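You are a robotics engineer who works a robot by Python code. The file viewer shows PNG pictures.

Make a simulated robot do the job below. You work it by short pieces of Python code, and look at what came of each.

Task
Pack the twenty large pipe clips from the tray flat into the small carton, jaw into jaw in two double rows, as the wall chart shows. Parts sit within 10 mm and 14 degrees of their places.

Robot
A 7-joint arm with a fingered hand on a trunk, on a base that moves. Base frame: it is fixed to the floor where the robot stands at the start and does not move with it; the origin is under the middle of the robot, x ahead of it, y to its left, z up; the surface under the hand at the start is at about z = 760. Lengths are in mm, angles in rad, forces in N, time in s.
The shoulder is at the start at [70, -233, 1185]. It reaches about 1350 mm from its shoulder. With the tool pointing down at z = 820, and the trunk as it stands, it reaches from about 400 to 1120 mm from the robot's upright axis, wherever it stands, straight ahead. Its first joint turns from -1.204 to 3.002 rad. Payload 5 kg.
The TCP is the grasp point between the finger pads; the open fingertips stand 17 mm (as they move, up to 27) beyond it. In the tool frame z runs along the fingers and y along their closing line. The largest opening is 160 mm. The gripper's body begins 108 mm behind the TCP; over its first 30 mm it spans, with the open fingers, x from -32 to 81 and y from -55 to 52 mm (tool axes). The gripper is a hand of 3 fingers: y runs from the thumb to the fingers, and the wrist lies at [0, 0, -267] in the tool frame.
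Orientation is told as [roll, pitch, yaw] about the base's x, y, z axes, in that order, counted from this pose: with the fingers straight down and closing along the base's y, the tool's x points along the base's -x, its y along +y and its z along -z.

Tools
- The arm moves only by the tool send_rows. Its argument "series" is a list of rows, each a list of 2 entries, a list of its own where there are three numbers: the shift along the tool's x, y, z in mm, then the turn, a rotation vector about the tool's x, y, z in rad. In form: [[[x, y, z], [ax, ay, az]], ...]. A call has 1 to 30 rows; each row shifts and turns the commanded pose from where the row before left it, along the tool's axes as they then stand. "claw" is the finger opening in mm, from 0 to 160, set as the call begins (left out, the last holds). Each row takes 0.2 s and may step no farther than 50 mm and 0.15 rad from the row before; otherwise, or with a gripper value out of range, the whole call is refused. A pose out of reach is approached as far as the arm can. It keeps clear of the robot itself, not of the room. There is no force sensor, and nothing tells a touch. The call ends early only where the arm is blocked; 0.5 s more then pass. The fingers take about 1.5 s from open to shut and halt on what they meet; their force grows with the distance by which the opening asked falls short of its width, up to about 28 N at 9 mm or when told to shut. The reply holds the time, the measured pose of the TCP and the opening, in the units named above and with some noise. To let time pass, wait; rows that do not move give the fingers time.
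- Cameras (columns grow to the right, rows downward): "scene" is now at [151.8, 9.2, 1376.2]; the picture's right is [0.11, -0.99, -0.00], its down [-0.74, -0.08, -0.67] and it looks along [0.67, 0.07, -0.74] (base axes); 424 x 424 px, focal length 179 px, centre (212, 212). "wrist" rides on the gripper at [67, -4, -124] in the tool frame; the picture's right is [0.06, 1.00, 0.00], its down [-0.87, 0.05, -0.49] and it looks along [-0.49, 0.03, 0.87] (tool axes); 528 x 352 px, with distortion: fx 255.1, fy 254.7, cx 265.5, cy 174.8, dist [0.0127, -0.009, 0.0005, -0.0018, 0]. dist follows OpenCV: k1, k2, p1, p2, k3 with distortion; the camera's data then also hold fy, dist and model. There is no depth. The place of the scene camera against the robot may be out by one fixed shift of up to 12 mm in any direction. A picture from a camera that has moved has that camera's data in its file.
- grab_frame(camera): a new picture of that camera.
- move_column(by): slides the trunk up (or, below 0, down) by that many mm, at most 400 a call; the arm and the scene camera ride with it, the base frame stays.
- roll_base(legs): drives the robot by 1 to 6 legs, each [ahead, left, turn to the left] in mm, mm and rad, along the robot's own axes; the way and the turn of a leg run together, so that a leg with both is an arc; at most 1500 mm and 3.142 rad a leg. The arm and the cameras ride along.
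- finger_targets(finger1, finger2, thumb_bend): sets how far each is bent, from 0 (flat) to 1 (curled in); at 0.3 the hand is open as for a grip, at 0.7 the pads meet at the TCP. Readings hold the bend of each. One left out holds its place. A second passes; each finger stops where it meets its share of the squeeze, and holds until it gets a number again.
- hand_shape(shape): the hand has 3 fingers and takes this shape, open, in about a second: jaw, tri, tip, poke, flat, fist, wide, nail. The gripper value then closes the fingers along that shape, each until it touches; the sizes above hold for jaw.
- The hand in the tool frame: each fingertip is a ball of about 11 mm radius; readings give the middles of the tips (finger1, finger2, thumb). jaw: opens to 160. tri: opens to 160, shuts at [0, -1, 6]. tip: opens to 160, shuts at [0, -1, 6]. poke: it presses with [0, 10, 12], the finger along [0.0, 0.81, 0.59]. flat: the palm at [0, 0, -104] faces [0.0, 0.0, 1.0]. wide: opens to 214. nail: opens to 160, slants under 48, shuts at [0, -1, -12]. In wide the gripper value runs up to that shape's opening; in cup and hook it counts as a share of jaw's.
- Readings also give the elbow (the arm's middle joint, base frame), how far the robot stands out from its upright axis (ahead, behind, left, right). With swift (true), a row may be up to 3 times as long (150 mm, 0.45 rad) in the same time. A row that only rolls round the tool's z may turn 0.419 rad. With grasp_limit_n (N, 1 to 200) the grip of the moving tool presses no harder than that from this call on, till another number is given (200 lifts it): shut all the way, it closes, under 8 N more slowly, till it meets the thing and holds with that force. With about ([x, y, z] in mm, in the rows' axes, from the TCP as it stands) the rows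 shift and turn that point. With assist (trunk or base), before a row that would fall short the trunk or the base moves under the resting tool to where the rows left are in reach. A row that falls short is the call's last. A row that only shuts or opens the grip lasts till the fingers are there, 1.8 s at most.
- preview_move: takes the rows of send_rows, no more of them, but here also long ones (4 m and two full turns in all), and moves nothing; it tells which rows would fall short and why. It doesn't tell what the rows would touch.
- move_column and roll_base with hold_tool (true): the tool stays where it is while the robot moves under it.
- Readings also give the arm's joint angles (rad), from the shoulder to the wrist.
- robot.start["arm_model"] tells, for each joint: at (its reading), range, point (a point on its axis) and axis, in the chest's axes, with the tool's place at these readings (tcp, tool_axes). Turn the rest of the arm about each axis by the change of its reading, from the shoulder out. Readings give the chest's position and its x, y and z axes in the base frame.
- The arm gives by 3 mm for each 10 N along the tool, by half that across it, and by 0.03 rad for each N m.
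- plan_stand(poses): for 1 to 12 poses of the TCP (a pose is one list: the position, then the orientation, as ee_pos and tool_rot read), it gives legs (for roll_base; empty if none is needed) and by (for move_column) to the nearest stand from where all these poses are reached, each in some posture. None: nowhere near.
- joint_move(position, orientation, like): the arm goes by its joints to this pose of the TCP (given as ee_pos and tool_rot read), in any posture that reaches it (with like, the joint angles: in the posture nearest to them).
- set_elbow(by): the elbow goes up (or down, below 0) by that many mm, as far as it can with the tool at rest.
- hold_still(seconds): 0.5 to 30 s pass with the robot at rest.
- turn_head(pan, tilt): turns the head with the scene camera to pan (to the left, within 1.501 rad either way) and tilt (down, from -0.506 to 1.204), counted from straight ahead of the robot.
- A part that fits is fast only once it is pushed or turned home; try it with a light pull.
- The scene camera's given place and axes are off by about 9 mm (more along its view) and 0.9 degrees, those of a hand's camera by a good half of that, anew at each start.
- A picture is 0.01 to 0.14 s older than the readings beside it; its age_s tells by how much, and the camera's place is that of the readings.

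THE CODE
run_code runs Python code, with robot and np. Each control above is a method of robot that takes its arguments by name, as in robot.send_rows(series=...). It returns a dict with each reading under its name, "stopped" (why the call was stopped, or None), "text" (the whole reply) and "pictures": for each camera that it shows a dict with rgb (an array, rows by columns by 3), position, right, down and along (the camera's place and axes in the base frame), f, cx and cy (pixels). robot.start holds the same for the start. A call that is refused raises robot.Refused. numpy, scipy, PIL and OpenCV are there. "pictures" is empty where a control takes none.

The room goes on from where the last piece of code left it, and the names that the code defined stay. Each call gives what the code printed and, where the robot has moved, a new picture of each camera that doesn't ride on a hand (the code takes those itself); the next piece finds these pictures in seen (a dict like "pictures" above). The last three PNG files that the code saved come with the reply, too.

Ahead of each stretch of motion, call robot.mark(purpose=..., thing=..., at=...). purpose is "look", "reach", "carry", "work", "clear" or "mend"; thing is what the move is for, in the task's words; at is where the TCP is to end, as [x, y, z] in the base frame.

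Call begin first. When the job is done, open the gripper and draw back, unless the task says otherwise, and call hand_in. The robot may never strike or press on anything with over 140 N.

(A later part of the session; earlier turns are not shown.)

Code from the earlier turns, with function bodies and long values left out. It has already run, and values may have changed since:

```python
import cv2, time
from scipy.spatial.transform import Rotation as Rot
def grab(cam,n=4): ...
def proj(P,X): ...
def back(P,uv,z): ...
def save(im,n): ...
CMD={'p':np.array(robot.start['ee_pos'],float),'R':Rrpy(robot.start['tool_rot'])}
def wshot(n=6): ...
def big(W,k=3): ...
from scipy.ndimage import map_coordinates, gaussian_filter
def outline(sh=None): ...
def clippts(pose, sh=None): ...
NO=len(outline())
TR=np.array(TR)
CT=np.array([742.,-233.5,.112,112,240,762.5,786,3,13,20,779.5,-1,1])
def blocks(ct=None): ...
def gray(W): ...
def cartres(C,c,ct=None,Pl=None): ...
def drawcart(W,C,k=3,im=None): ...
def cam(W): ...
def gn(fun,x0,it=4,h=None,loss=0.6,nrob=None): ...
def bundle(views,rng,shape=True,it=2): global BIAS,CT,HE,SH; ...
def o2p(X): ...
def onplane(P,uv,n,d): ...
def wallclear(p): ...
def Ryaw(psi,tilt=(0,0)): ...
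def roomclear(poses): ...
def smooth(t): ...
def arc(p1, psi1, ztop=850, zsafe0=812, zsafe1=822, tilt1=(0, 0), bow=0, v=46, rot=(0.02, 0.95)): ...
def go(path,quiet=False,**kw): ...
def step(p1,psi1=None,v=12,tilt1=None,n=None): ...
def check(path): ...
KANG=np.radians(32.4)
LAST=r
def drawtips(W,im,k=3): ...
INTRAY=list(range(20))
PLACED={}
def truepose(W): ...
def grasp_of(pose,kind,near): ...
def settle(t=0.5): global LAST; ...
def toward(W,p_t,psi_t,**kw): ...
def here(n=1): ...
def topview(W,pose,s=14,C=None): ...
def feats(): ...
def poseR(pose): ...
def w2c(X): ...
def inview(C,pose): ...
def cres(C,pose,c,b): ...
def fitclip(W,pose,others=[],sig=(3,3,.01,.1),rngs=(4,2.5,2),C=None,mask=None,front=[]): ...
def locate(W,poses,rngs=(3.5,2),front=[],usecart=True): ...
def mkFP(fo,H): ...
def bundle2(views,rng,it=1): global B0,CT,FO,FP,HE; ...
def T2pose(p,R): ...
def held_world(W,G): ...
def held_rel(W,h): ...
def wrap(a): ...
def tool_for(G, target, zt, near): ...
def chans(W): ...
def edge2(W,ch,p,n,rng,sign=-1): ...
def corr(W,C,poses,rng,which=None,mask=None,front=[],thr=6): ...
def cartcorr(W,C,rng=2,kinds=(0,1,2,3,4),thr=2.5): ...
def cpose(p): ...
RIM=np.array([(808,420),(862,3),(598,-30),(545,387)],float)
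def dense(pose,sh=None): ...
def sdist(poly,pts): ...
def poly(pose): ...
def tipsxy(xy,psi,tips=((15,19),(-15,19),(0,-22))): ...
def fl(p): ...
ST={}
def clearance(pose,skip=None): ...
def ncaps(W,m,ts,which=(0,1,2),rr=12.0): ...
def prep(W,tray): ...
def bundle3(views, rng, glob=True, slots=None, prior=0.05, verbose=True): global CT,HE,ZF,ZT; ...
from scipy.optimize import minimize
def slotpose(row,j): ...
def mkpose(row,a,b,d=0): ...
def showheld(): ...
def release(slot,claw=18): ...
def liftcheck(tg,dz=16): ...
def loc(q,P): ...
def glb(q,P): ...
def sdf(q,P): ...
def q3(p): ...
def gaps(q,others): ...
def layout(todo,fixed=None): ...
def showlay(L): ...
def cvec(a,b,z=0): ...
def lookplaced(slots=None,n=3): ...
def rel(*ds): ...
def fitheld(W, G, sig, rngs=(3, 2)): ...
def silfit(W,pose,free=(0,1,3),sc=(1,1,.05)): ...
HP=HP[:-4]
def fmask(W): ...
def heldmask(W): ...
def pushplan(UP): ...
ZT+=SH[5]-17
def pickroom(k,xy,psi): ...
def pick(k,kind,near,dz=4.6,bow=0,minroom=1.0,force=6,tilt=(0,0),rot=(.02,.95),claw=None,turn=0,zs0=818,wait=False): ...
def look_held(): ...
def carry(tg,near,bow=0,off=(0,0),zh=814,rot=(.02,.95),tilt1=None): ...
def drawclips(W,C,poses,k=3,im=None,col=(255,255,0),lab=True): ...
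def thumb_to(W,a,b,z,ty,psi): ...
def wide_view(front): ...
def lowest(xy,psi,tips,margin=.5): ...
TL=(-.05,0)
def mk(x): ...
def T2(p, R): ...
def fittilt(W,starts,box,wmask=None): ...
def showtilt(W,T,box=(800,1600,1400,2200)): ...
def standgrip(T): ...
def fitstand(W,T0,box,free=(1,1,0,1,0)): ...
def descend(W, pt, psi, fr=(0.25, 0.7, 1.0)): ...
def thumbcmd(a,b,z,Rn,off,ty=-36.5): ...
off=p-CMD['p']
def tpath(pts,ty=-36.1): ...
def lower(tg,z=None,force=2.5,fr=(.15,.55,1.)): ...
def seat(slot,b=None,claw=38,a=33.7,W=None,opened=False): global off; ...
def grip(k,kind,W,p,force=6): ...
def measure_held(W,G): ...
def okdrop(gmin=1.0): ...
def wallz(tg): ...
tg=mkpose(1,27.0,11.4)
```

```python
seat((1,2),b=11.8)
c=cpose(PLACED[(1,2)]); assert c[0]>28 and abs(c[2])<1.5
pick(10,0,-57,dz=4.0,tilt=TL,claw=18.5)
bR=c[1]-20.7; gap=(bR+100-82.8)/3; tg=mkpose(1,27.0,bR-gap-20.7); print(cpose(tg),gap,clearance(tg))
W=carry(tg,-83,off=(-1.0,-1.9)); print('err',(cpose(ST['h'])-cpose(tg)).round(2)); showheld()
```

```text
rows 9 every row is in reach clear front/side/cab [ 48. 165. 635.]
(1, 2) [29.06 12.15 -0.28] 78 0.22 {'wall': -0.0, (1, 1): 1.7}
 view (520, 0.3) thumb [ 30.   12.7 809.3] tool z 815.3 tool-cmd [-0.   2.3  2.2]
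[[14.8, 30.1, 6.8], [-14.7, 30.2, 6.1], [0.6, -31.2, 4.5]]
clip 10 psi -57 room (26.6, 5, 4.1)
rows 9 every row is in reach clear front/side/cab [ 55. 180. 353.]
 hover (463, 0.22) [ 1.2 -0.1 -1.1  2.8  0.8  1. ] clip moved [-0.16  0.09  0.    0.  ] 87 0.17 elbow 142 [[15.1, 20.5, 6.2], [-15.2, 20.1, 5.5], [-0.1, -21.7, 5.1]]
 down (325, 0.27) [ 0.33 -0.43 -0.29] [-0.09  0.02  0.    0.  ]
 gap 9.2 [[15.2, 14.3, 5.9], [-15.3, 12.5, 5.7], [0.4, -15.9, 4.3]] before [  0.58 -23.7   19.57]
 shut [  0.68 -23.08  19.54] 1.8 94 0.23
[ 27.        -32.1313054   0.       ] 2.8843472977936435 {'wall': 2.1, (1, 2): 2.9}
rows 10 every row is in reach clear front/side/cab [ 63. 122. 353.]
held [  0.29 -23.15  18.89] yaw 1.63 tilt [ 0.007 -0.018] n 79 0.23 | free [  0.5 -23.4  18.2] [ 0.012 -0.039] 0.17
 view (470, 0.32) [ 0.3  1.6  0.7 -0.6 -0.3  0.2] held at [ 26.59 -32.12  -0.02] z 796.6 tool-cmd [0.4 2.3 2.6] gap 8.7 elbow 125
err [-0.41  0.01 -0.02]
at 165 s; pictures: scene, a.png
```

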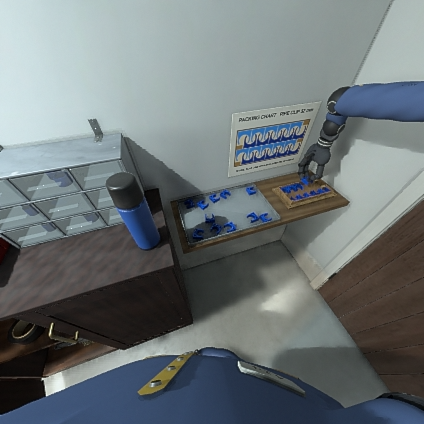

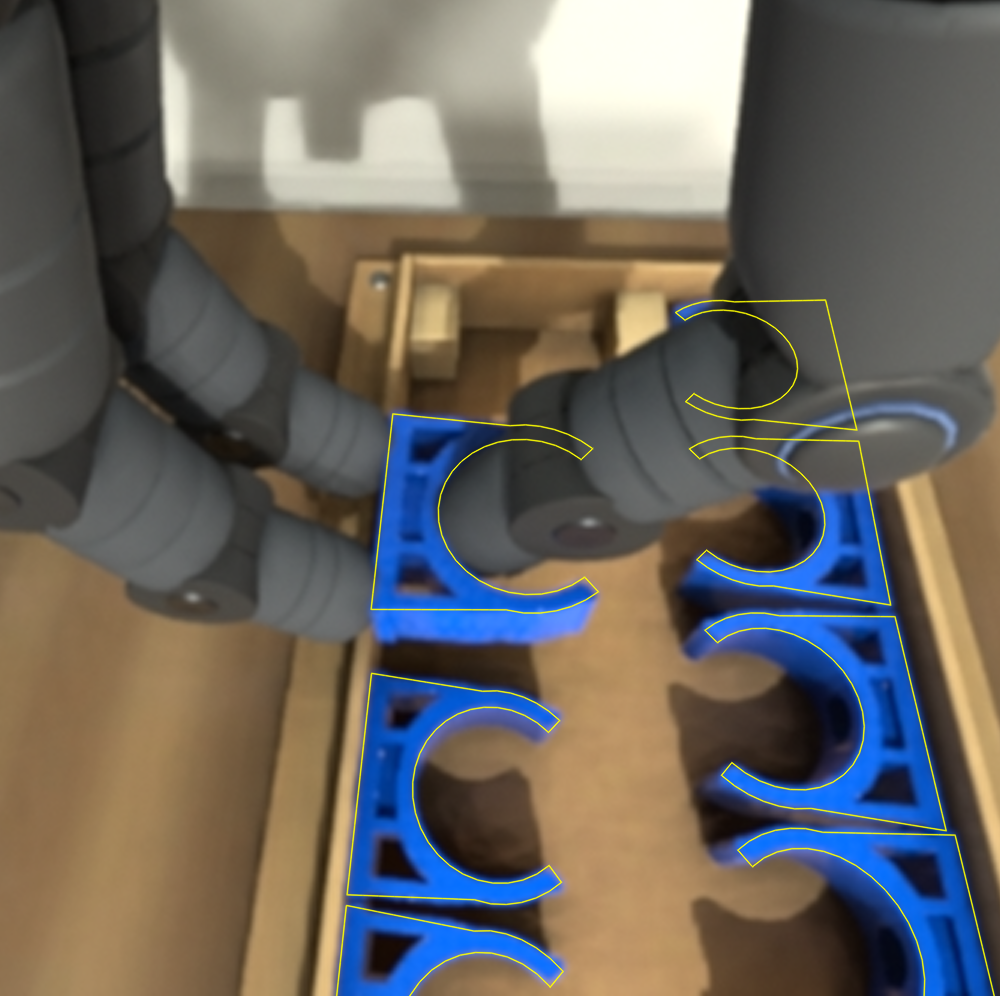

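```python
tg=mkpose(1,26.9,-31.9); lower(tg,z=wallz(tg))
if okdrop():
    release((1,3),claw=38)
    c=cpose(PLACED[(1,3)])
    if abs(c[1]+31.6)<2.5 and abs(c[2])<5 and 24<c[0]<29.5: seat((1,3),b=-31.7)
```

```text
held [  0.27 -23.09  19.55] yaw 1.23 tilt [0.005 0.005] n 80 0.2 | free [  0.4 -23.1  19.3] [0.006 0.003] 0.18
 view (462, 0.31) [-0.2  0.6  0.3 -0.3  0.1  0.7] held at [ 26.97 -32.01   0.51] z 788.6 tool-cmd [0.4 2.3 2.7] gap 8.3 elbow 123
 target [ 26.9 -31.9   0. ] err [ 0.07 -0.11  0.51] tool z 809.3 of 809.2 {'wall': 2.0, (1, 2): 2.6} [[15.2, 14.3, 5.9], [-14.5, 13.5, 6.2], [0.4, -16.1, 5.0]]
landed (1, 3) [ 27.27 -32.2   -1.57] 88 0.15 shift [ 0.3  -0.19 -2.08] tool moved [ 0.  -0.   0.3] free dz,tilt 1.7 [-0.017 -0.007] {'wall': 1.3, (1, 2): 3.6}
   nb (4, 1) [-0.   0.4  0.3] 50 0.13
   nb (4, 2) [ 0.  -0.2  0.1] 108 0.18
   nb (1, 2) [0.1 0.  0.1] 102 0.25
rows 9 every row is in reach clear front/side/cab [ 47. 122. 676.]
(1, 3) [ 29.03 -32.26  -0.21] 77 0.22 {'wall': 0.0, (1, 2): 3.0}
 view (464, 0.31) thumb [ 29.5 -31.4 809.8] tool z 815.9 tool-cmd [-0.4  2.7  2.8]
[[14.6, 28.4, 5.9], [-15.6, 29.1, 6.0], [-0.2, -31.1, 4.4]]
at 169 s; pictures: scene, a.png
```

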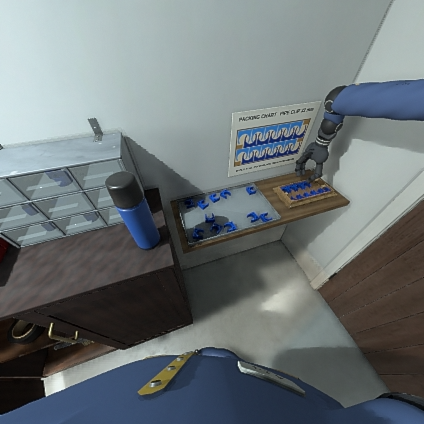

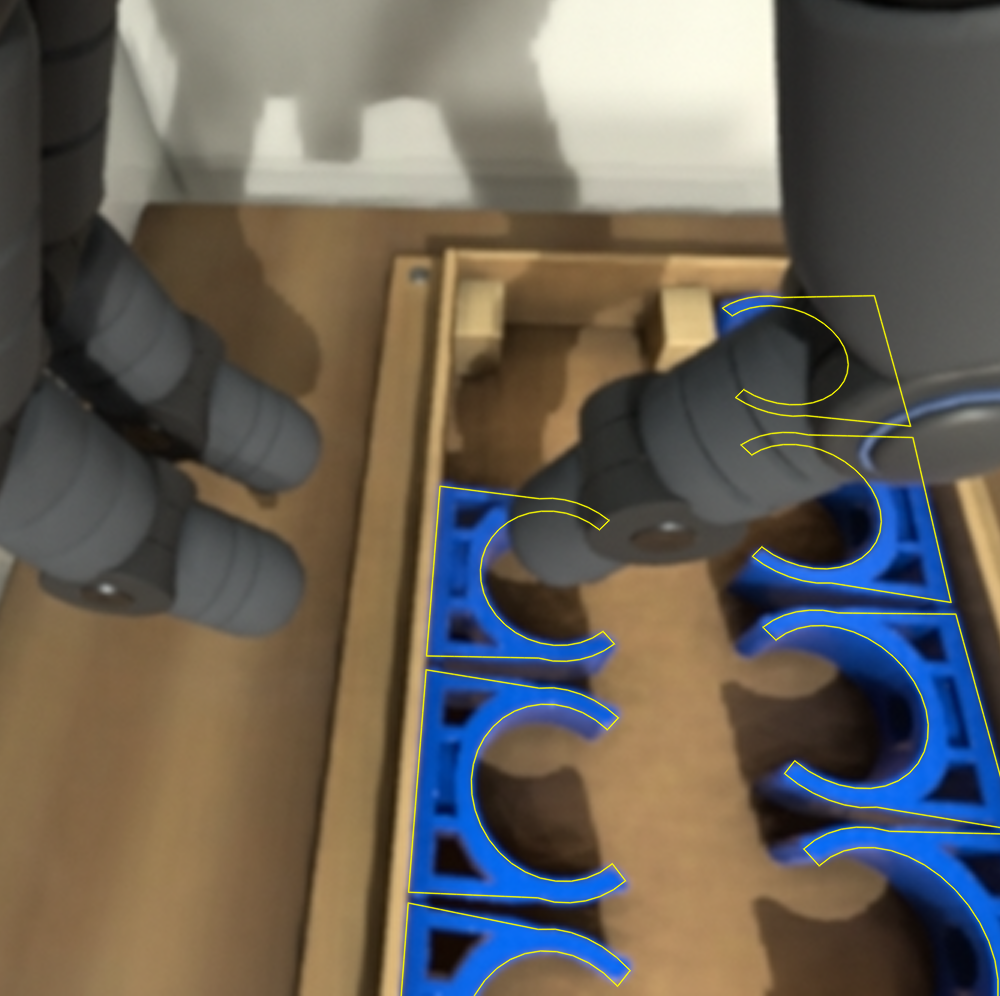

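```python
pick(19,0,7,dz=4.0,tilt=TL,claw=18.5)
tg=mkpose(1,27.5,-76.2); print(cpose(tg),clearance(tg))
W=carry(tg,-83,off=(-0.8,-2.0)); print('err',(cpose(ST['h'])-cpose(tg)).round(2)); showheld()
W=ST['Wh']; save(drawclips(W,cam(W),[TR[k] for k in INTRAY+[19]],lab=False),'b.png')
```

```text
clip 19 psi 7 room (17.4, 'rim', 4.0)
rows 12 every row is in reach clear front/side/cab [ 29. 132. 355.]
 hover (201, 0.25) [ 0.5  0.1  0.3  0.4 -0.  -1.1] clip moved [0.09 0.03 0.   0.  ] 75 0.28 elbow 226 [[14.8, 20.2, 6.5], [-15.1, 19.4, 5.8], [0.5, -21.1, 5.1]]
 down (154, 0.26) [0.47 0.49 0.14] [-0.09  0.06  0.   -0.01]
 gap 8.1 [[14.3, 14.0, 5.4], [-15.4, 15.1, 5.3], [-0.2, -14.8, 4.6]] before [  0.57 -24.09  19.83]
 shut [  0.32 -22.61  19.83] -0.1 86 0.29
[ 27.5 -76.2   0. ] {'wall': 1.6, 'block': 3.1, (1, 3): 2.5}
rows 13 every row is in reach clear front/side/cab [ 30.  78. 356.]
held [  0.08 -23.03  19.6 ] yaw -0.91 tilt [ 0.002 -0.025] n 78 0.18 | free [  0.2 -23.2  19.3] [ 0.001 -0.036] 0.2
 view (396, 0.29) [ 0.4  0.9 -0.3 -0.5  0.1  0.7] held at [ 27.63 -75.74   0.65] z 796.9 tool-cmd [1.2 2.9 3.5] gap 7.0 elbow 125
err [0.13 0.46 0.65]
at 178 s; pictures: scene, a.png, b.png
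```

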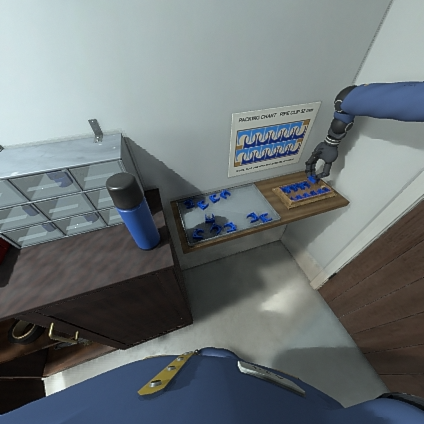

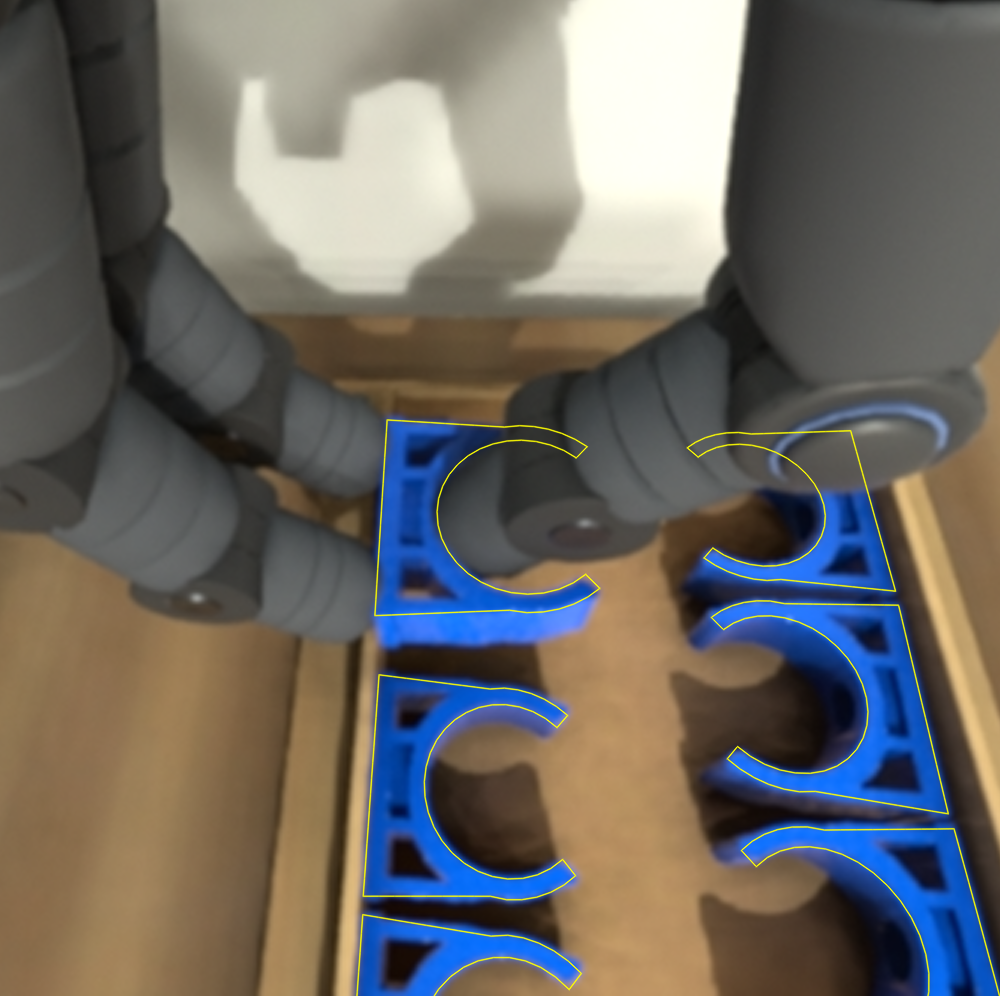

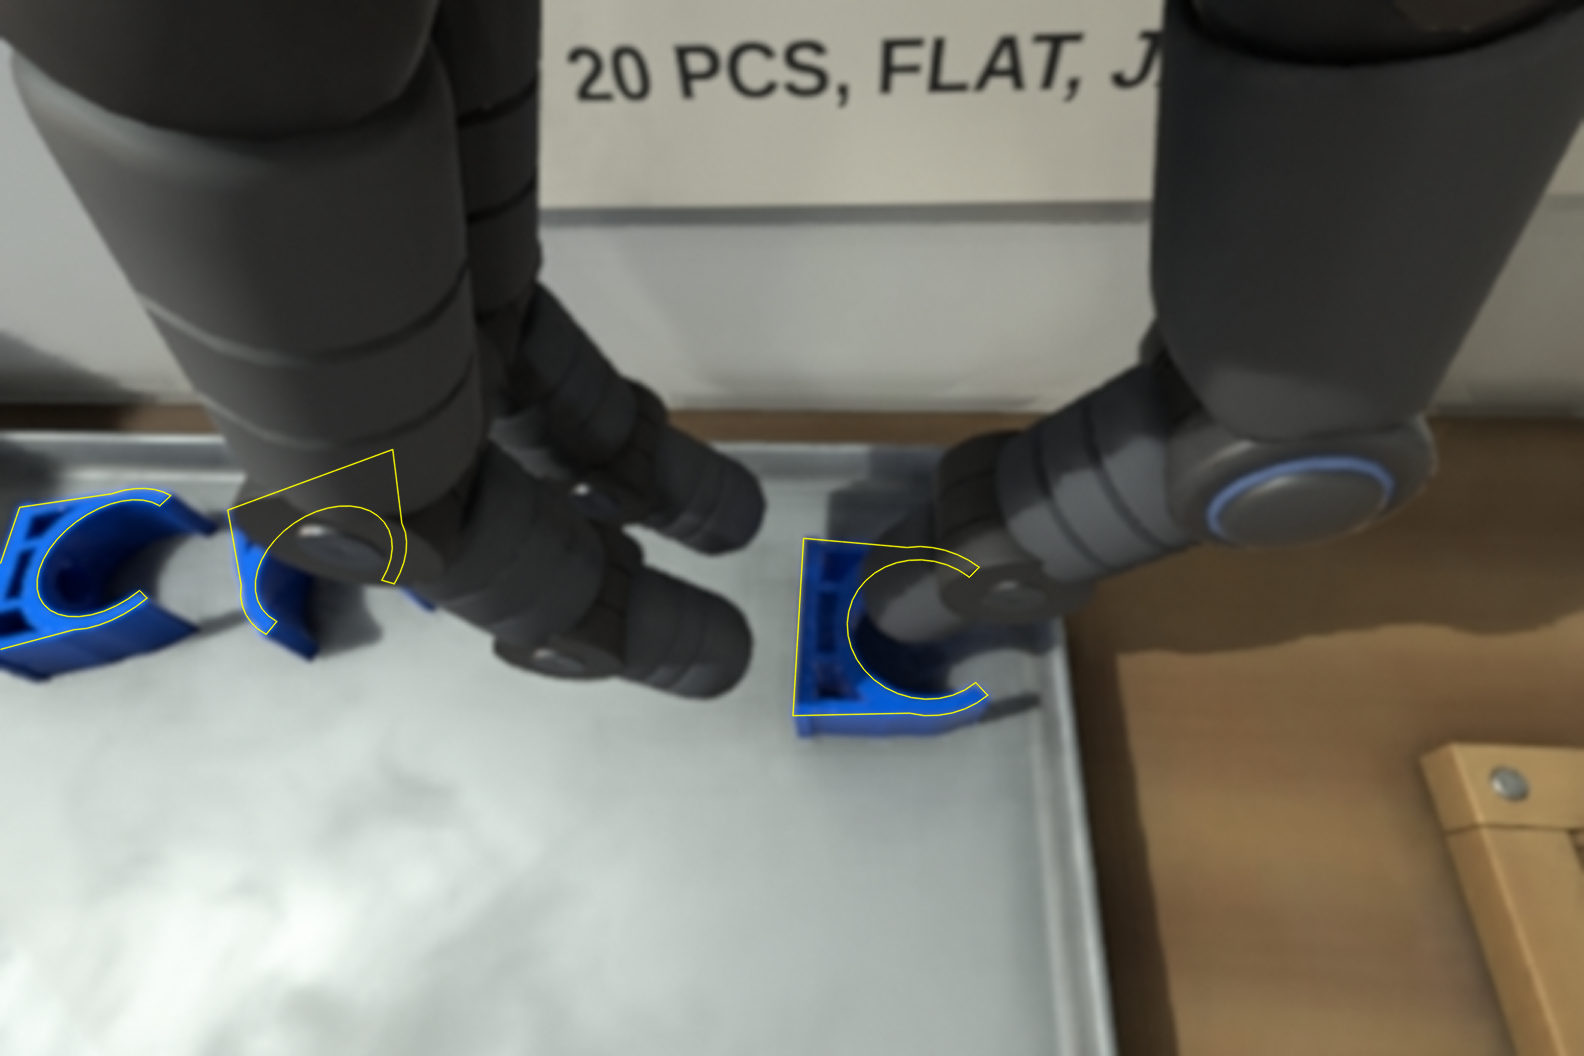

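```python
tg=mkpose(1,27.5,-76.0); lower(tg,z=wallz(tg))
if okdrop():
    release((1,4),claw=38)
    c=cpose(PLACED[(1,4)])
    if abs(c[1]+76)<2.5 and abs(c[2])<5 and 24<c[0]<29.5: seat((1,4),b=-76.0)
```

```text
held [  0.12 -23.01  20.35] yaw -0.34 tilt [-0.013 -0.024] n 79 0.21 | free [  0.7 -23.   19.7] [-0.032 -0.022] 0.17
 view (389, 0.28) [ 0.2 -0.1  0.5 -0.2  0.4  0.4] held at [ 27.06 -75.8   -0.4 ] z 783.4 tool-cmd [0.8 3.  4.6] gap 8.0 elbow 125
 target [ 27.5 -76.    0. ] err [-0.44  0.2  -0.4 ] tool z 804.8 of 803.8 {'wall': 1.9, 'block': 3.3, (1, 3): 2.3} [[14.3, 14.0, 5.4], [-15.5, 15.0, 6.0], [0.7, -16.4, 5.1]]
landed (1, 4) [ 27.88 -76.86   2.17] 90 0.19 shift [ 0.83 -1.06  2.58] tool moved [-0.2 -0.1 -0.8] free dz,tilt 2.1 [-0.018 -0.001] {'wall': 0.5, 'block': 3.5, (1, 3): 2.2}
   nb (1, 3) [ 0.  -0.   0.2] 103 0.23
rows 9 every row is in reach clear front/side/cab [ 48.  76. 724.]
(1, 4) [ 28.94 -76.24  -0.46] 79 0.17 {'wall': 0.0, 'block': 2.8, (1, 3): 2.7}
 view (404, 0.28) thumb [ 29.3 -75.7 809.7] tool z 816.7 tool-cmd [-0.   2.9  3.6]
[[14.7, 28.6, 6.4], [-14.4, 30.2, 7.9], [0.2, -31.5, 5.4]]
at 186 s; pictures: scene, a.png
```

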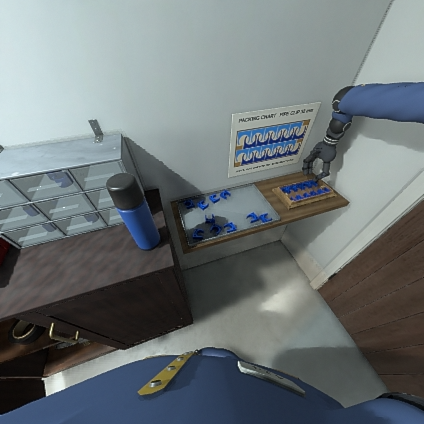

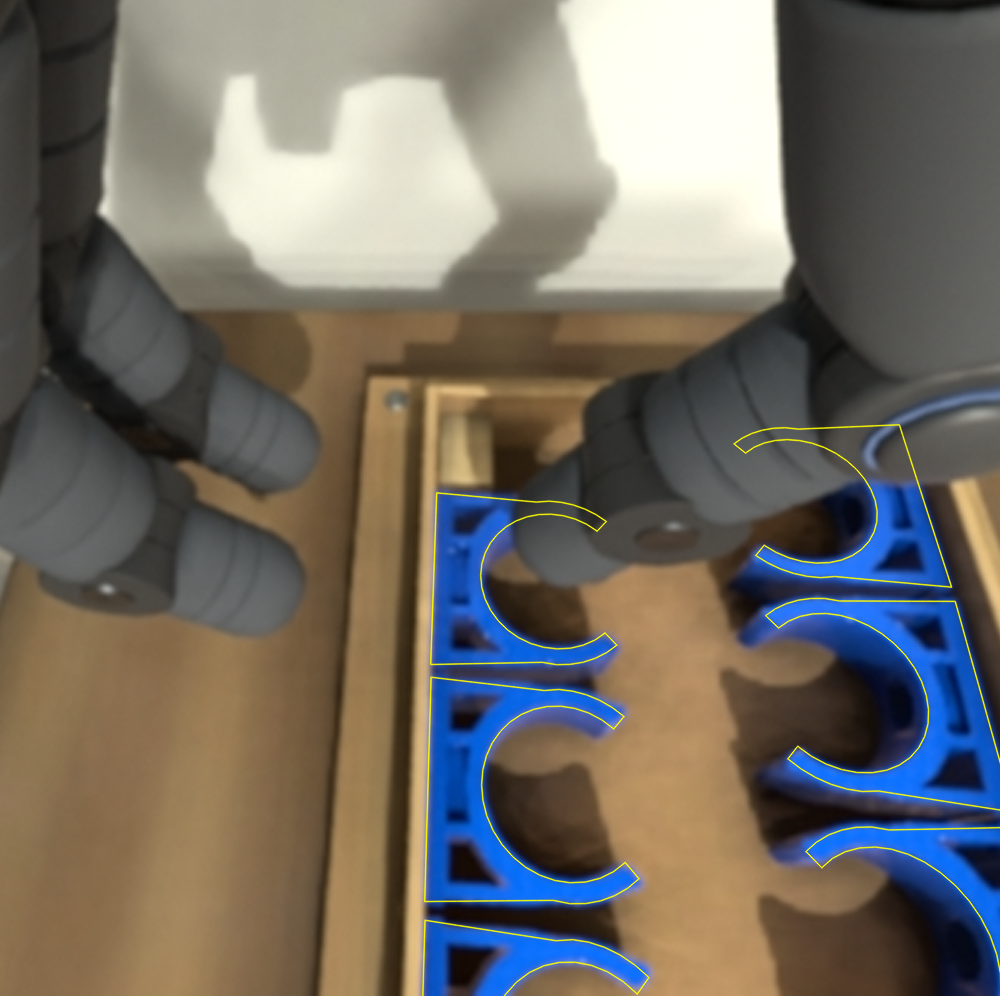

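```python
todo=[(2,j) for j in range(5)]+[(3,j) for j in range(5)]
L=layout(todo); showlay(L)
for k in INTRAY:
    out=[]
    for kind in (0,-1,1):
        xy,psi=grasp_of(TR[k],kind,1.2); out.append((kind,round(np.degrees(psi)),pickroom(k,xy,psi)[:2],int(roomclear([(np.r_[xy,784],Ryaw(psi,TL))])[0])))
    print(k,TR[k][:2].round(),out)
# plan drawing
im=np.full((900,1300,3),255,np.uint8); f_=lambda P:np.round(np.c_[(430-P[:,1])*2.6,(870-P[:,0])*2.6]).astype(np.int32)
cv2.polylines(im,[f_(RIM)],True,(0,0,0),2)
for k in INTRAY:
    cv2.fillPoly(im,[f_(poly(TR[k]))],(40,90,220)); c=f_(TR[k][None,:2])[0]; cv2.putText(im,str(k),(c[0]-12,c[1]+8),0,.8,(200,0,0),2)
save(im,'a.png')
im=np.full((640,1300,3),255,np.uint8); g_=lambda P:np.round(np.c_[650-P[:,1]*5,320-P[:,0]*5]).astype(np.int32)
cv2.polylines(im,[g_(np.array([[1,1],[1,-1],[-1,-1],[-1,1]])*CT[3:5]/2)],True,(0,0,0),2)
for b in blocks(): cv2.fillPoly(im,[g_(np.array([[b[0],b[2]],[b[1],b[2]],[b[1],b[3]],[b[0],b[3]]]))],(200,170,90))
for s_,p_ in PLACED.items(): cv2.fillPoly(im,[g_(glb(q3(p_),outline()))],(40,90,220))
for s_,(q_,g) in L.items(): cv2.fillPoly(im,[g_(glb(q_,outline()))],(120,200,120))
save(im,'b.png'); print(HP.min(0),HP.max(0),len(HP),KANG)
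```

```text
(2, 0) [ 28.4 -97.2] -0.0 min gap 1.5
(2, 1) [ 28.2 -54.1] -0.5 min gap 1.8
(2, 2) [ 28.2 -10.1] -0.3 min gap 1.5
(2, 3) [28.  33.6] -0.1 min gap 2.2
(2, 4) [27.1 77.4] -0.0 min gap 1.4
(3, 0) [-28.3  97.6] -0.0 min gap 1.5
(3, 1) [-27.7  54.6] -0.1 min gap 1.4
(3, 2) [-27.4  11. ] 0.1 min gap 1.8
(3, 3) [-26.5 -32.3] -0.5 min gap 1.3
(3, 4) [-27.2 -76.1] -0.5 min gap 1.8
0 [589. 335.] [(0, -18, (-2.7, 'rim'), 189), (-1, -50, (7.0, 'rim'), 170), (1, 15, (-0.3, 'rim'), 207)]
1 [595. 270.] [(0, 231, (-1.0, 7), 168), (-1, 199, (0.6, 2), 158), (1, -96, (-0.8, 7), 173)]
2 [595. 214.] [(0, 190, (-1.4, 'rim'), 167), (-1, 158, (-21.2, 'rim'), 177), (1, 222, (11.0, 'rim'), 170)]
4 [627. 101.] [(0, 196, (-12.4, 5), 147), (-1, 163, (-12.2, 5), 155), (1, 228, (4.8, 5), 155)]
5 [617.  29.] [(0, 12, (-12.3, 4), 217), (-1, -20, (-12.8, 4), 197), (1, 45, (-25.8, 'rim'), 208)]
7 [673. 280.] [(0, 87, (-7.8, 1), 126), (-1, 54, (8.4, 1), 119), (1, 119, (-6.6, 1), 121)]
14 [759. 288.] [(0, 31, (-2.4, 15), 40), (-1, -1, (0.8, 15), 41), (1, 64, (19.1, 7), 33)]
15 [771. 366.] [(0, 194, (-6.9, 14), -29), (-1, 162, (-0.9, 14), -20), (1, 227, (-9.4, 'rim'), -21)]
16 [791. 225.] [(0, 23, (3.6, 14), 20), (-1, -10, (-0.4, 'rim'), 10), (1, 55, (5.7, 14), 9)]
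17 [798. 169.] [(0, -55, (-17.6, 'rim'), -19), (-1, -88, (-14.9, 'rim'), -13), (1, -23, (-6.9, 'rim'), -2)]
[ -44.54966235  -57.         -360.        ] [ 92.  57. -60.] 38 0.5654866776461628
at 186 s; pictures: a.png, b.png
```

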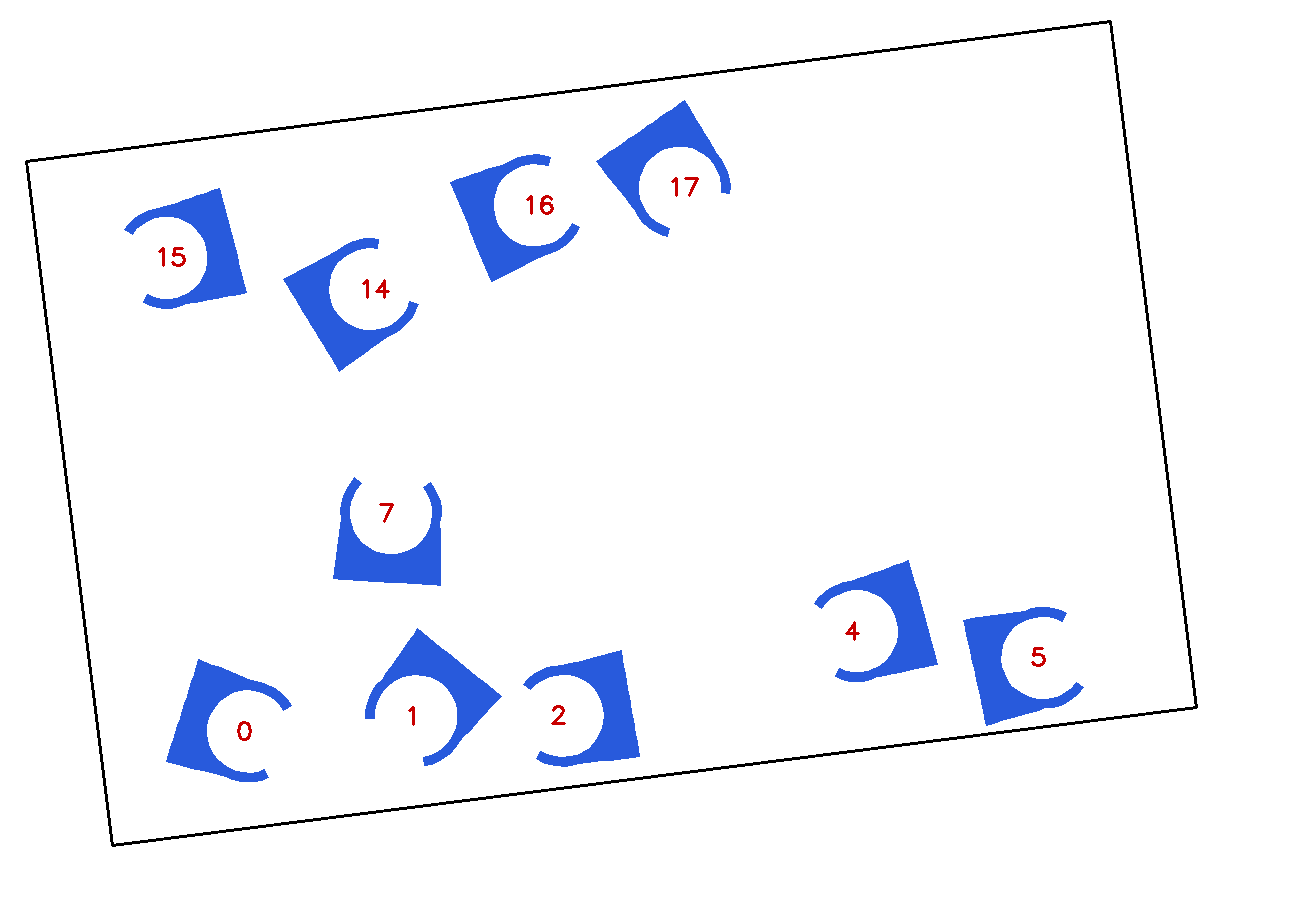

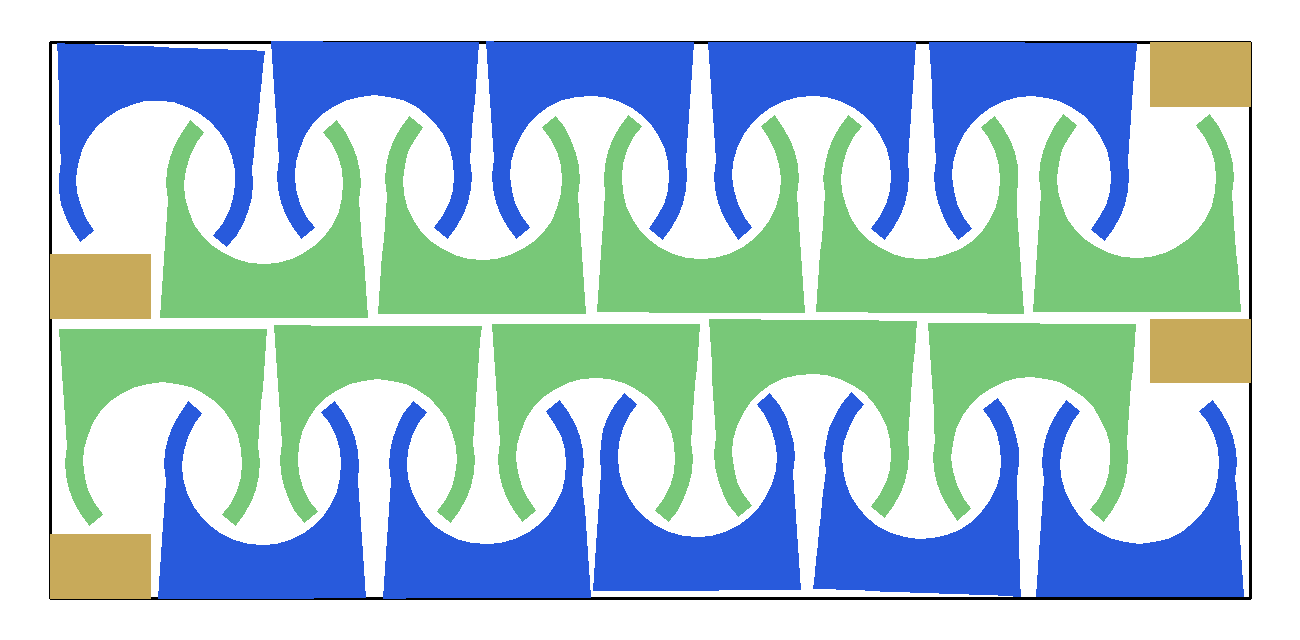

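```python
def Lpose(slot): q=L[slot][0]; return mkpose(slot[0],q[0],q[1],np.degrees(wrap(2*q[2])/2))
pick(7,-1,54,dz=4.0,tilt=TL,claw=18.5)
tg=Lpose((2,0)); print(cpose(tg),clearance(tg))
W=carry(tg,65,off=(-0.8,-1.5)); print('err',(cpose(ST['h'])-cpose(tg)).round(2),clearance(ST['h'])); showheld()
```

```text
clip 7 psi 54 room (8.4, 1, 2.4)
rows 18 every row is in reach clear front/side/cab [51. 88. 91.]
 hover (426, 0.28) [ 0.  -2.6  0.1  0.   0.3 -0.1] clip moved [-0.42  0.07  0.    0.01] 71 0.15 elbow 322 [[15.2, 20.6, 6.2], [-14.8, 19.4, 6.1], [0.4, -21.0, 5.1]]
 down (376, 0.26) [-0.45  0.6   0.7 ] [ 0.17 -0.13  0.   -0.02]
 gap 3.8 [[14.5, 14.3, 6.0], [-15.0, 11.8, 6.8], [0.0, -12.9, 4.9]] before [  0.23 -23.04  20.51]
 shut [ -1.62 -19.43  20.51] -38.9 63 0.22
Traceback (most recent call last):
  File "code100", line 2, in <module>
    pick(7,-1,54,dz=4.0,tilt=TL,claw=18.5)
    ~~~~^^^^^^^^^^^^^^^^^^^^^^^^^^^^^^^^^^
  File "code57", line 41, in pick
    return grip(k,kind,W,p,force)
  File "code93", line 7, in grip
    assert 4<r['finger_gap']<11 and n>40 and med<.5
           ^^^^^^^^^^^^^^^^^^^^^^^^^^^^^^^^^^^^^^^^
AssertionError
at 192 s; pictures: scene
```

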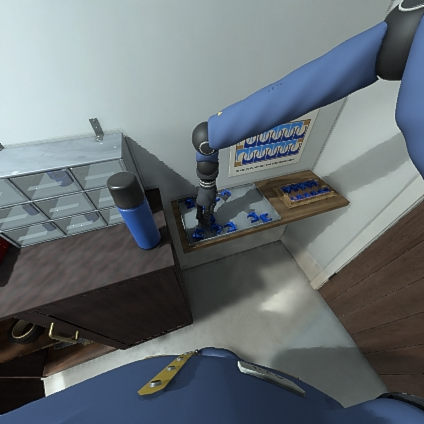

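```python
W=prep(wshot(5),INTRAY); W['dv']=ST['Wg']['dv']+np.r_[np.array(ST['Wg']['r']['ee_pos'])-W['r']['ee_pos'],0,0,0]
G,h=measure_held(W,ST['G0']); im=np.clip(big(W,6)*1.1,0,255).astype(np.uint8)
save(np.hstack([im[800:1550,1300:2200],drawtips(W,drawclips(W,cam(W),[h],k=6,lab=False,im=im.copy()),6)[800:1550,1300:2200]]),'a.png')
for t in LAST['fingertips']:
    c=G[1].T@(np.array(t)-G[0]); print(t,c.round(1),sdist(outline(),[c[:2]]).round(1))
print(LAST['bend'])
```

```text
held [ -1.77 -19.46  20.55] yaw -39.0 tilt [ 0.013 -0.013] n 63 0.2 | free [ -2.1 -19.6  20.9] [ 0.015 -0.024] 0.2
[14.5, 14.3, 6.0] [-35.6   8.3  16.7] [9.1]
[-15.0, 11.8, 6.8] [-15.2  29.7  15.2] [9.7]
[0.0, -12.9, 4.9] [-5.4  2.4 16. ] [10.1]
[0.68, 0.69, 0.7]
at 192 s; pictures: a.png
```

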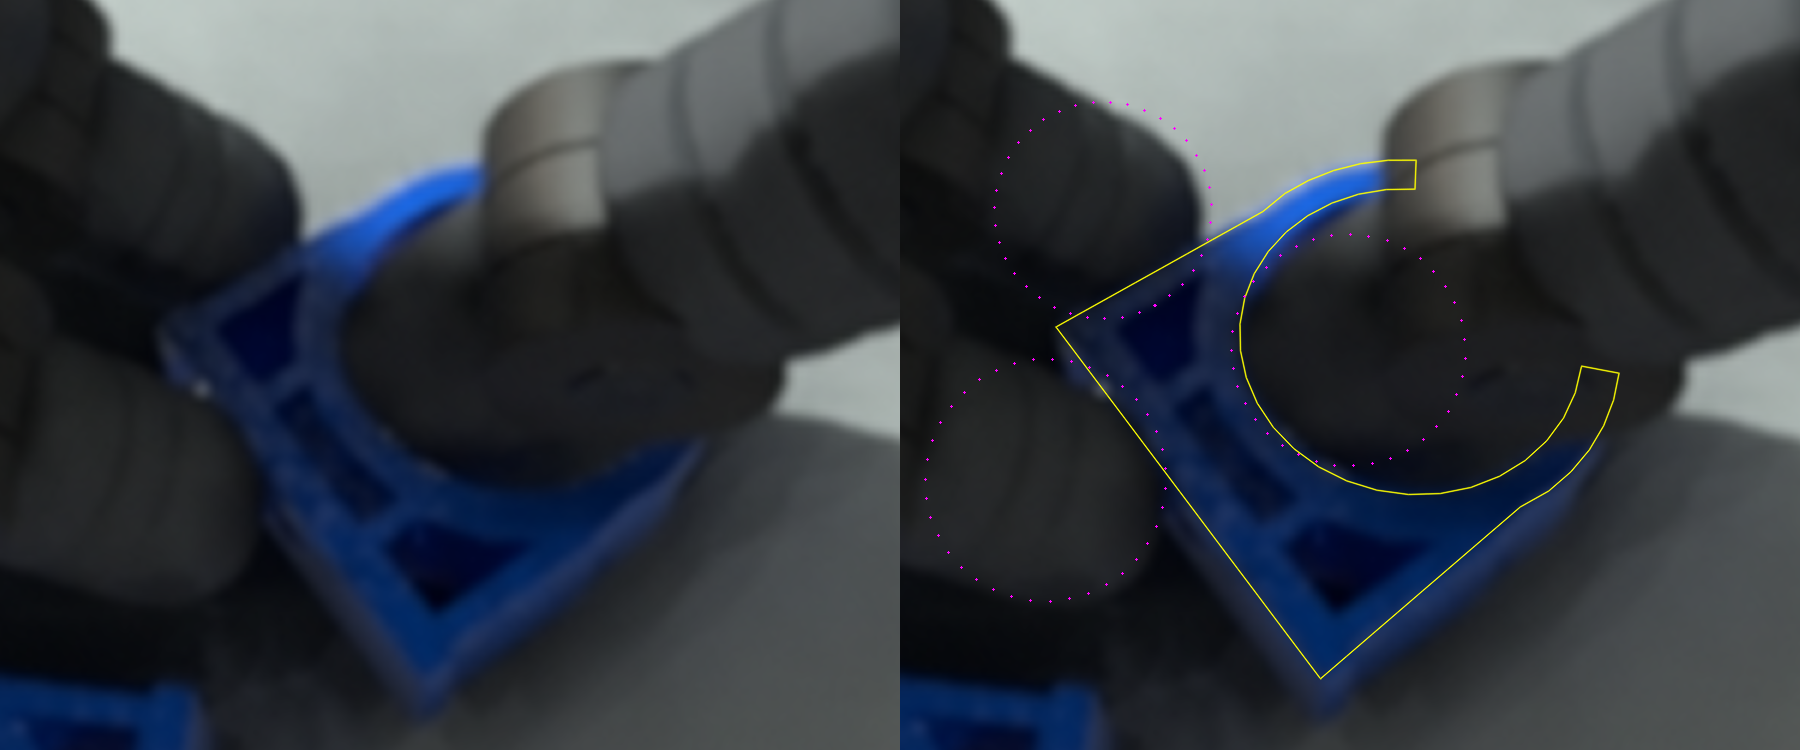

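```python
def grip(k,kind,W,p,force=6):
    G0=held_rel(W,p); r=go(here(),quiet=True,claw=0,grasp_limit_n=force); print(' gap',r['finger_gap'],r['fingertips'],'before',G0[0].round(2))
    W2=prep(wshot(3),INTRAY); W2['dv']=W['dv']+np.r_[np.array(W['r']['ee_pos'])-r['ee_pos'],0,0,0]
    G,n,med=fitheld(W2,G0,(1.5,1.5,.08,.08,.008,.008),(6,4,3,2)); G,n,med=fitheld(W2,G,(1.5,1.5,.03,.08,.004,.004),(4,2.5,2))
    d=[float(sdist(outline(),[(G[1].T@(np.array(t)-G[0]))[:2]])[0].round(1)) for t in r['fingertips']]
    print(' shut',G[0].round(2),np.degrees(np.arctan2(G[1][0,0],-G[1][1,0])).round(1),n,med,'pads',d)
    ST.update(G=G,G0=G,k=k,kind=kind,Wg=W2)
    if k in INTRAY: INTRAY.remove(k)
    assert n>40 and med<.5 and 7.5<min(d) and max(d)<11.6
def look_held():
    W=prep(wshot(4),INTRAY); assert LAST['finger_gap']>1,'clip lost'
    q=locate(W,list(PLACED.values()),front=[held_world(W,ST['G'])]); G,h=measure_held(W,ST['G0']); ST.update(G=G,W=W,h=h)
    print(' view',q,W['dv'].round(1),'held at',cpose(h).round(2),'z',h[2].round(1),'tool-cmd',(truepose(W)[0]-CMD['p']).round(1),'gap',LAST['finger_gap'],'elbow',int(wallclear(LAST['elbow'])-90)); return W
ST['G']=ST['G0']=G
tg=Lpose((2,0)); print(cpose(tg),clearance(tg))
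W=carry(tg,60,off=(-0.8,-1.5)); print('err',(cpose(ST['h'])-cpose(tg)).round(2),clearance(ST['h'])); showheld()
```

```text
[ 28.35123666 -97.2238303   -0.00283561] {'wall': 2.1, 'block': 1.5, (1, 4): 2.0}
rows 16 every row is in reach clear front/side/cab [82. 23. 92.]
Traceback (most recent call last):
  File "code102", line 16, in <module>
    W=carry(tg,60,off=(-0.8,-1.5)); print('err',(cpose(ST['h'])-cpose(tg)).round(2),clearance(ST['h'])); showheld()
  File "code57", line 50, in carry
    return look_held()
  File "code102", line 11, in look_held
    W=prep(wshot(4),INTRAY); assert LAST['finger_gap']>1,'clip lost'
                                    ^^^^^^^^^^^^^^^^^^^^
AssertionError: clip lost
at 197 s; pictures: scene
```

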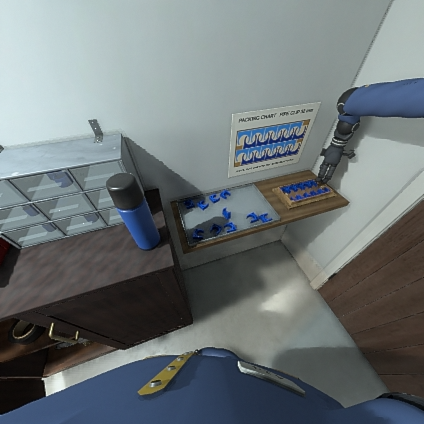

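```python
print(LAST['finger_gap'],LAST['fingertips'])
W=prep(wshot(4),INTRAY); save(big(W,2),'a.png')
S=grab('scene',8); im=cv2.resize(S['rgb'][160:260,170:360],None,fx=8,fy=8,interpolation=cv2.INTER_CUBIC); im=np.clip(im*1.2,0,255).astype(np.uint8)
for k in INTRAY+[7]:
    u=(proj(S,np.r_[TR[k][:2],775])-[170,160]+.5)*8; cv2.putText(im,str(k),(int(u[0])-8,int(u[1])+5),0,.6,(255,255,0),2)
save(im,'b.png')
```

```text
0.1 [[15.2, 8.0, 4.9], [-15.2, 6.4, 5.1], [-0.3, -6.0, 3.1]]
at 197 s; pictures: a.png, b.png
```

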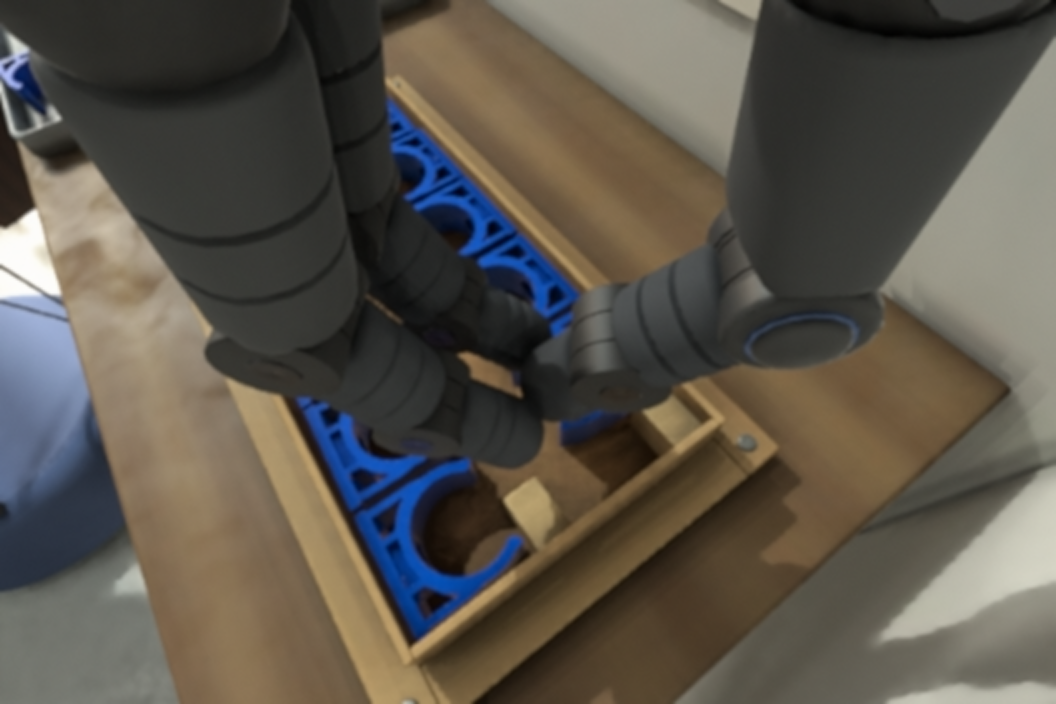

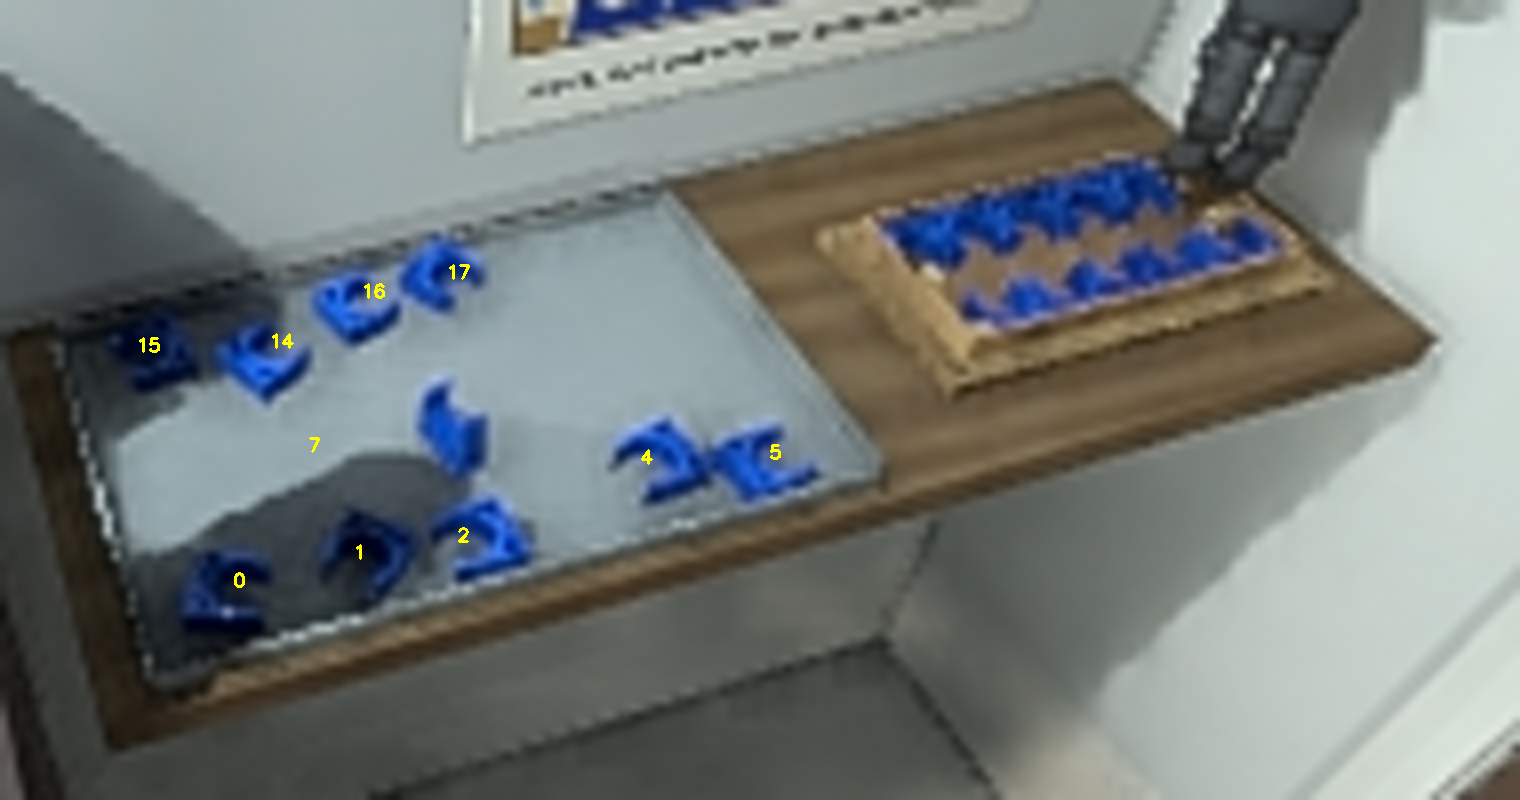

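```python
S=grab('scene',16); rgb=S['rgb']; Bs=np.clip((rgb[...,2]-.5*(rgb[...,0]+rgb[...,1]))/np.maximum(rgb[...,2],30),0,1)
def render(poses,sh,K=8,box=(180,185,290,245)):
    m=np.zeros(((box[3]-box[1])*K,(box[2]-box[0])*K),np.uint8)
    for p in poses:
        u=np.round(((proj(S,clippts(p))+sh-box[:2]+.5)*K-.5)*16).astype(np.int32)
        cv2.fillPoly(m,[u[:NO]],1,8,4); cv2.fillPoly(m,[u[NO:]],1,8,4)
        for i in range(NO): j=(i+1)%NO; cv2.fillConvexPoly(m,u[[i,j,NO+j,NO+i]],1,8,4)
    return gaussian_filter(cv2.resize(m.astype(np.float32),None,fx=1/K,fy=1/K,interpolation=cv2.INTER_AREA),.7)
Bc=np.clip((Bs[185:245,180:290]-.08)/.6,0,1); fit=[TR[k] for k in (1,2,4,14,16,17)]
r=minimize(lambda x:((render(fit,x)-Bc)**2).sum(),[-1.5,0],method='Nelder-Mead',options=dict(initial_simplex=[[-1.5,0],[-.5,0],[-1.5,1]],xatol=.03)); shS=r.x; print(shS)
def standpose(x,y,yaw,mode,z0=ZT):
    # mode 0: on its side, mouth along yaw; 1: on its back, thickness along yaw+90
    Rb=np.array([[1,0,0],[0,0,-1],[0,1,0.]])@Rot.from_euler('z',-.049).as_matrix() if mode==0 else np.array([[0,1,0],[0,0,1],[1,0,0.]])
    R=Rot.from_euler('z',yaw).as_matrix()@Rb; P=np.vstack([np.c_[outline(),np.zeros(NO)],np.c_[outline(),np.full(NO,17)]])@R.T
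    c=np.r_[x,y,0]-R@[-7,0,8.5]; c[2]=z0-P[:,2].min(); return c,R
def ptsR(c,R): return np.vstack([np.c_[outline(),np.zeros(NO)],np.c_[outline(),np.full(NO,17)]])@R.T+c
def renderP(P,K=8,box=(216,202,238,222)):
    m=np.zeros(((box[3]-box[1])*K,(box[2]-box[0])*K),np.uint8); u=np.round(((proj(S,P)+shS-box[:2]+.5)*K-.5)*16).astype(np.int32)
    cv2.fillPoly(m,[u[:NO]],1,8,4); cv2.fillPoly(m,[u[NO:]],1,8,4)
    for i in range(NO): j=(i+1)%NO; cv2.fillConvexPoly(m,u[[i,j,NO+j,NO+i]],1,8,4)
    return gaussian_filter(cv2.resize(m.astype(np.float32),None,fx=1/K,fy=1/K,interpolation=cv2.INTER_AREA),.7)
Bb=np.clip((Bs[202:222,216:238]-.08)/.6,0,1); c0=back(S,np.array([226,213.])-shS,783) ; print(c0); res=[]
for mode in (0,1):
    for yaw in np.arange(0,6.28 if mode==0 else 3.14,.52):
        f=lambda x:((renderP(ptsR(*standpose(c0[0]+x[0]*4,c0[1]+x[1]*4,yaw+x[2]*.2,mode)))-Bb)**2).sum()
        r=minimize(f,np.zeros(3),method='Nelder-Mead',options=dict(initial_simplex=np.vstack([np.zeros(3),np.eye(3)]),xatol=.05,maxfev=120)); res.append((round(r.fun,2),mode,round(c0[0]+r.x[0]*4,1),round(c0[1]+r.x[1]*4,1),round(np.degrees(yaw+r.x[2]*.2))))
res.sort(); print(res[:8])
up=lambda a:cv2.resize(a,None,fx=20,fy=20,interpolation=cv2.INTER_CUBIC)
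b_=res[0]; save(np.hstack([up(rgb[202:222,216:238]),np.repeat(up(Bb)[...,None],3,2)*255,np.repeat(up(renderP(ptsR(*standpose(b_[2],b_[3],np.radians(b_[4]),b_[1]))))[...,None],3,2)*255]),'a.png')
```

```text
[-0.12460912  0.56032747]
[667.39948052 202.86102734 783.        ]
[(np.float64(1.83), 1, np.float64(668.5), np.float64(202.8), 18), (np.float64(1.84), 1, np.float64(668.0), np.float64(202.7), 19), (np.float64(1.84), 1, np.float64(668.0), np.float64(202.7), 199), (np.float64(1.84), 1, np.float64(668.2), np.float64(202.8), 18), (np.float64(1.84), 1, np.float64(668.2), np.float64(202.9), 18), (np.float64(1.84), 1, np.float64(668.3), np.float64(202.6), 19), (np.float64(1.84), 1, np.float64(668.4), np.float64(202.7), 198), (np.float64(4.98), 0, np.float64(660.9), np.float64(203.0), 207)]
at 197 s; pictures: a.png
```

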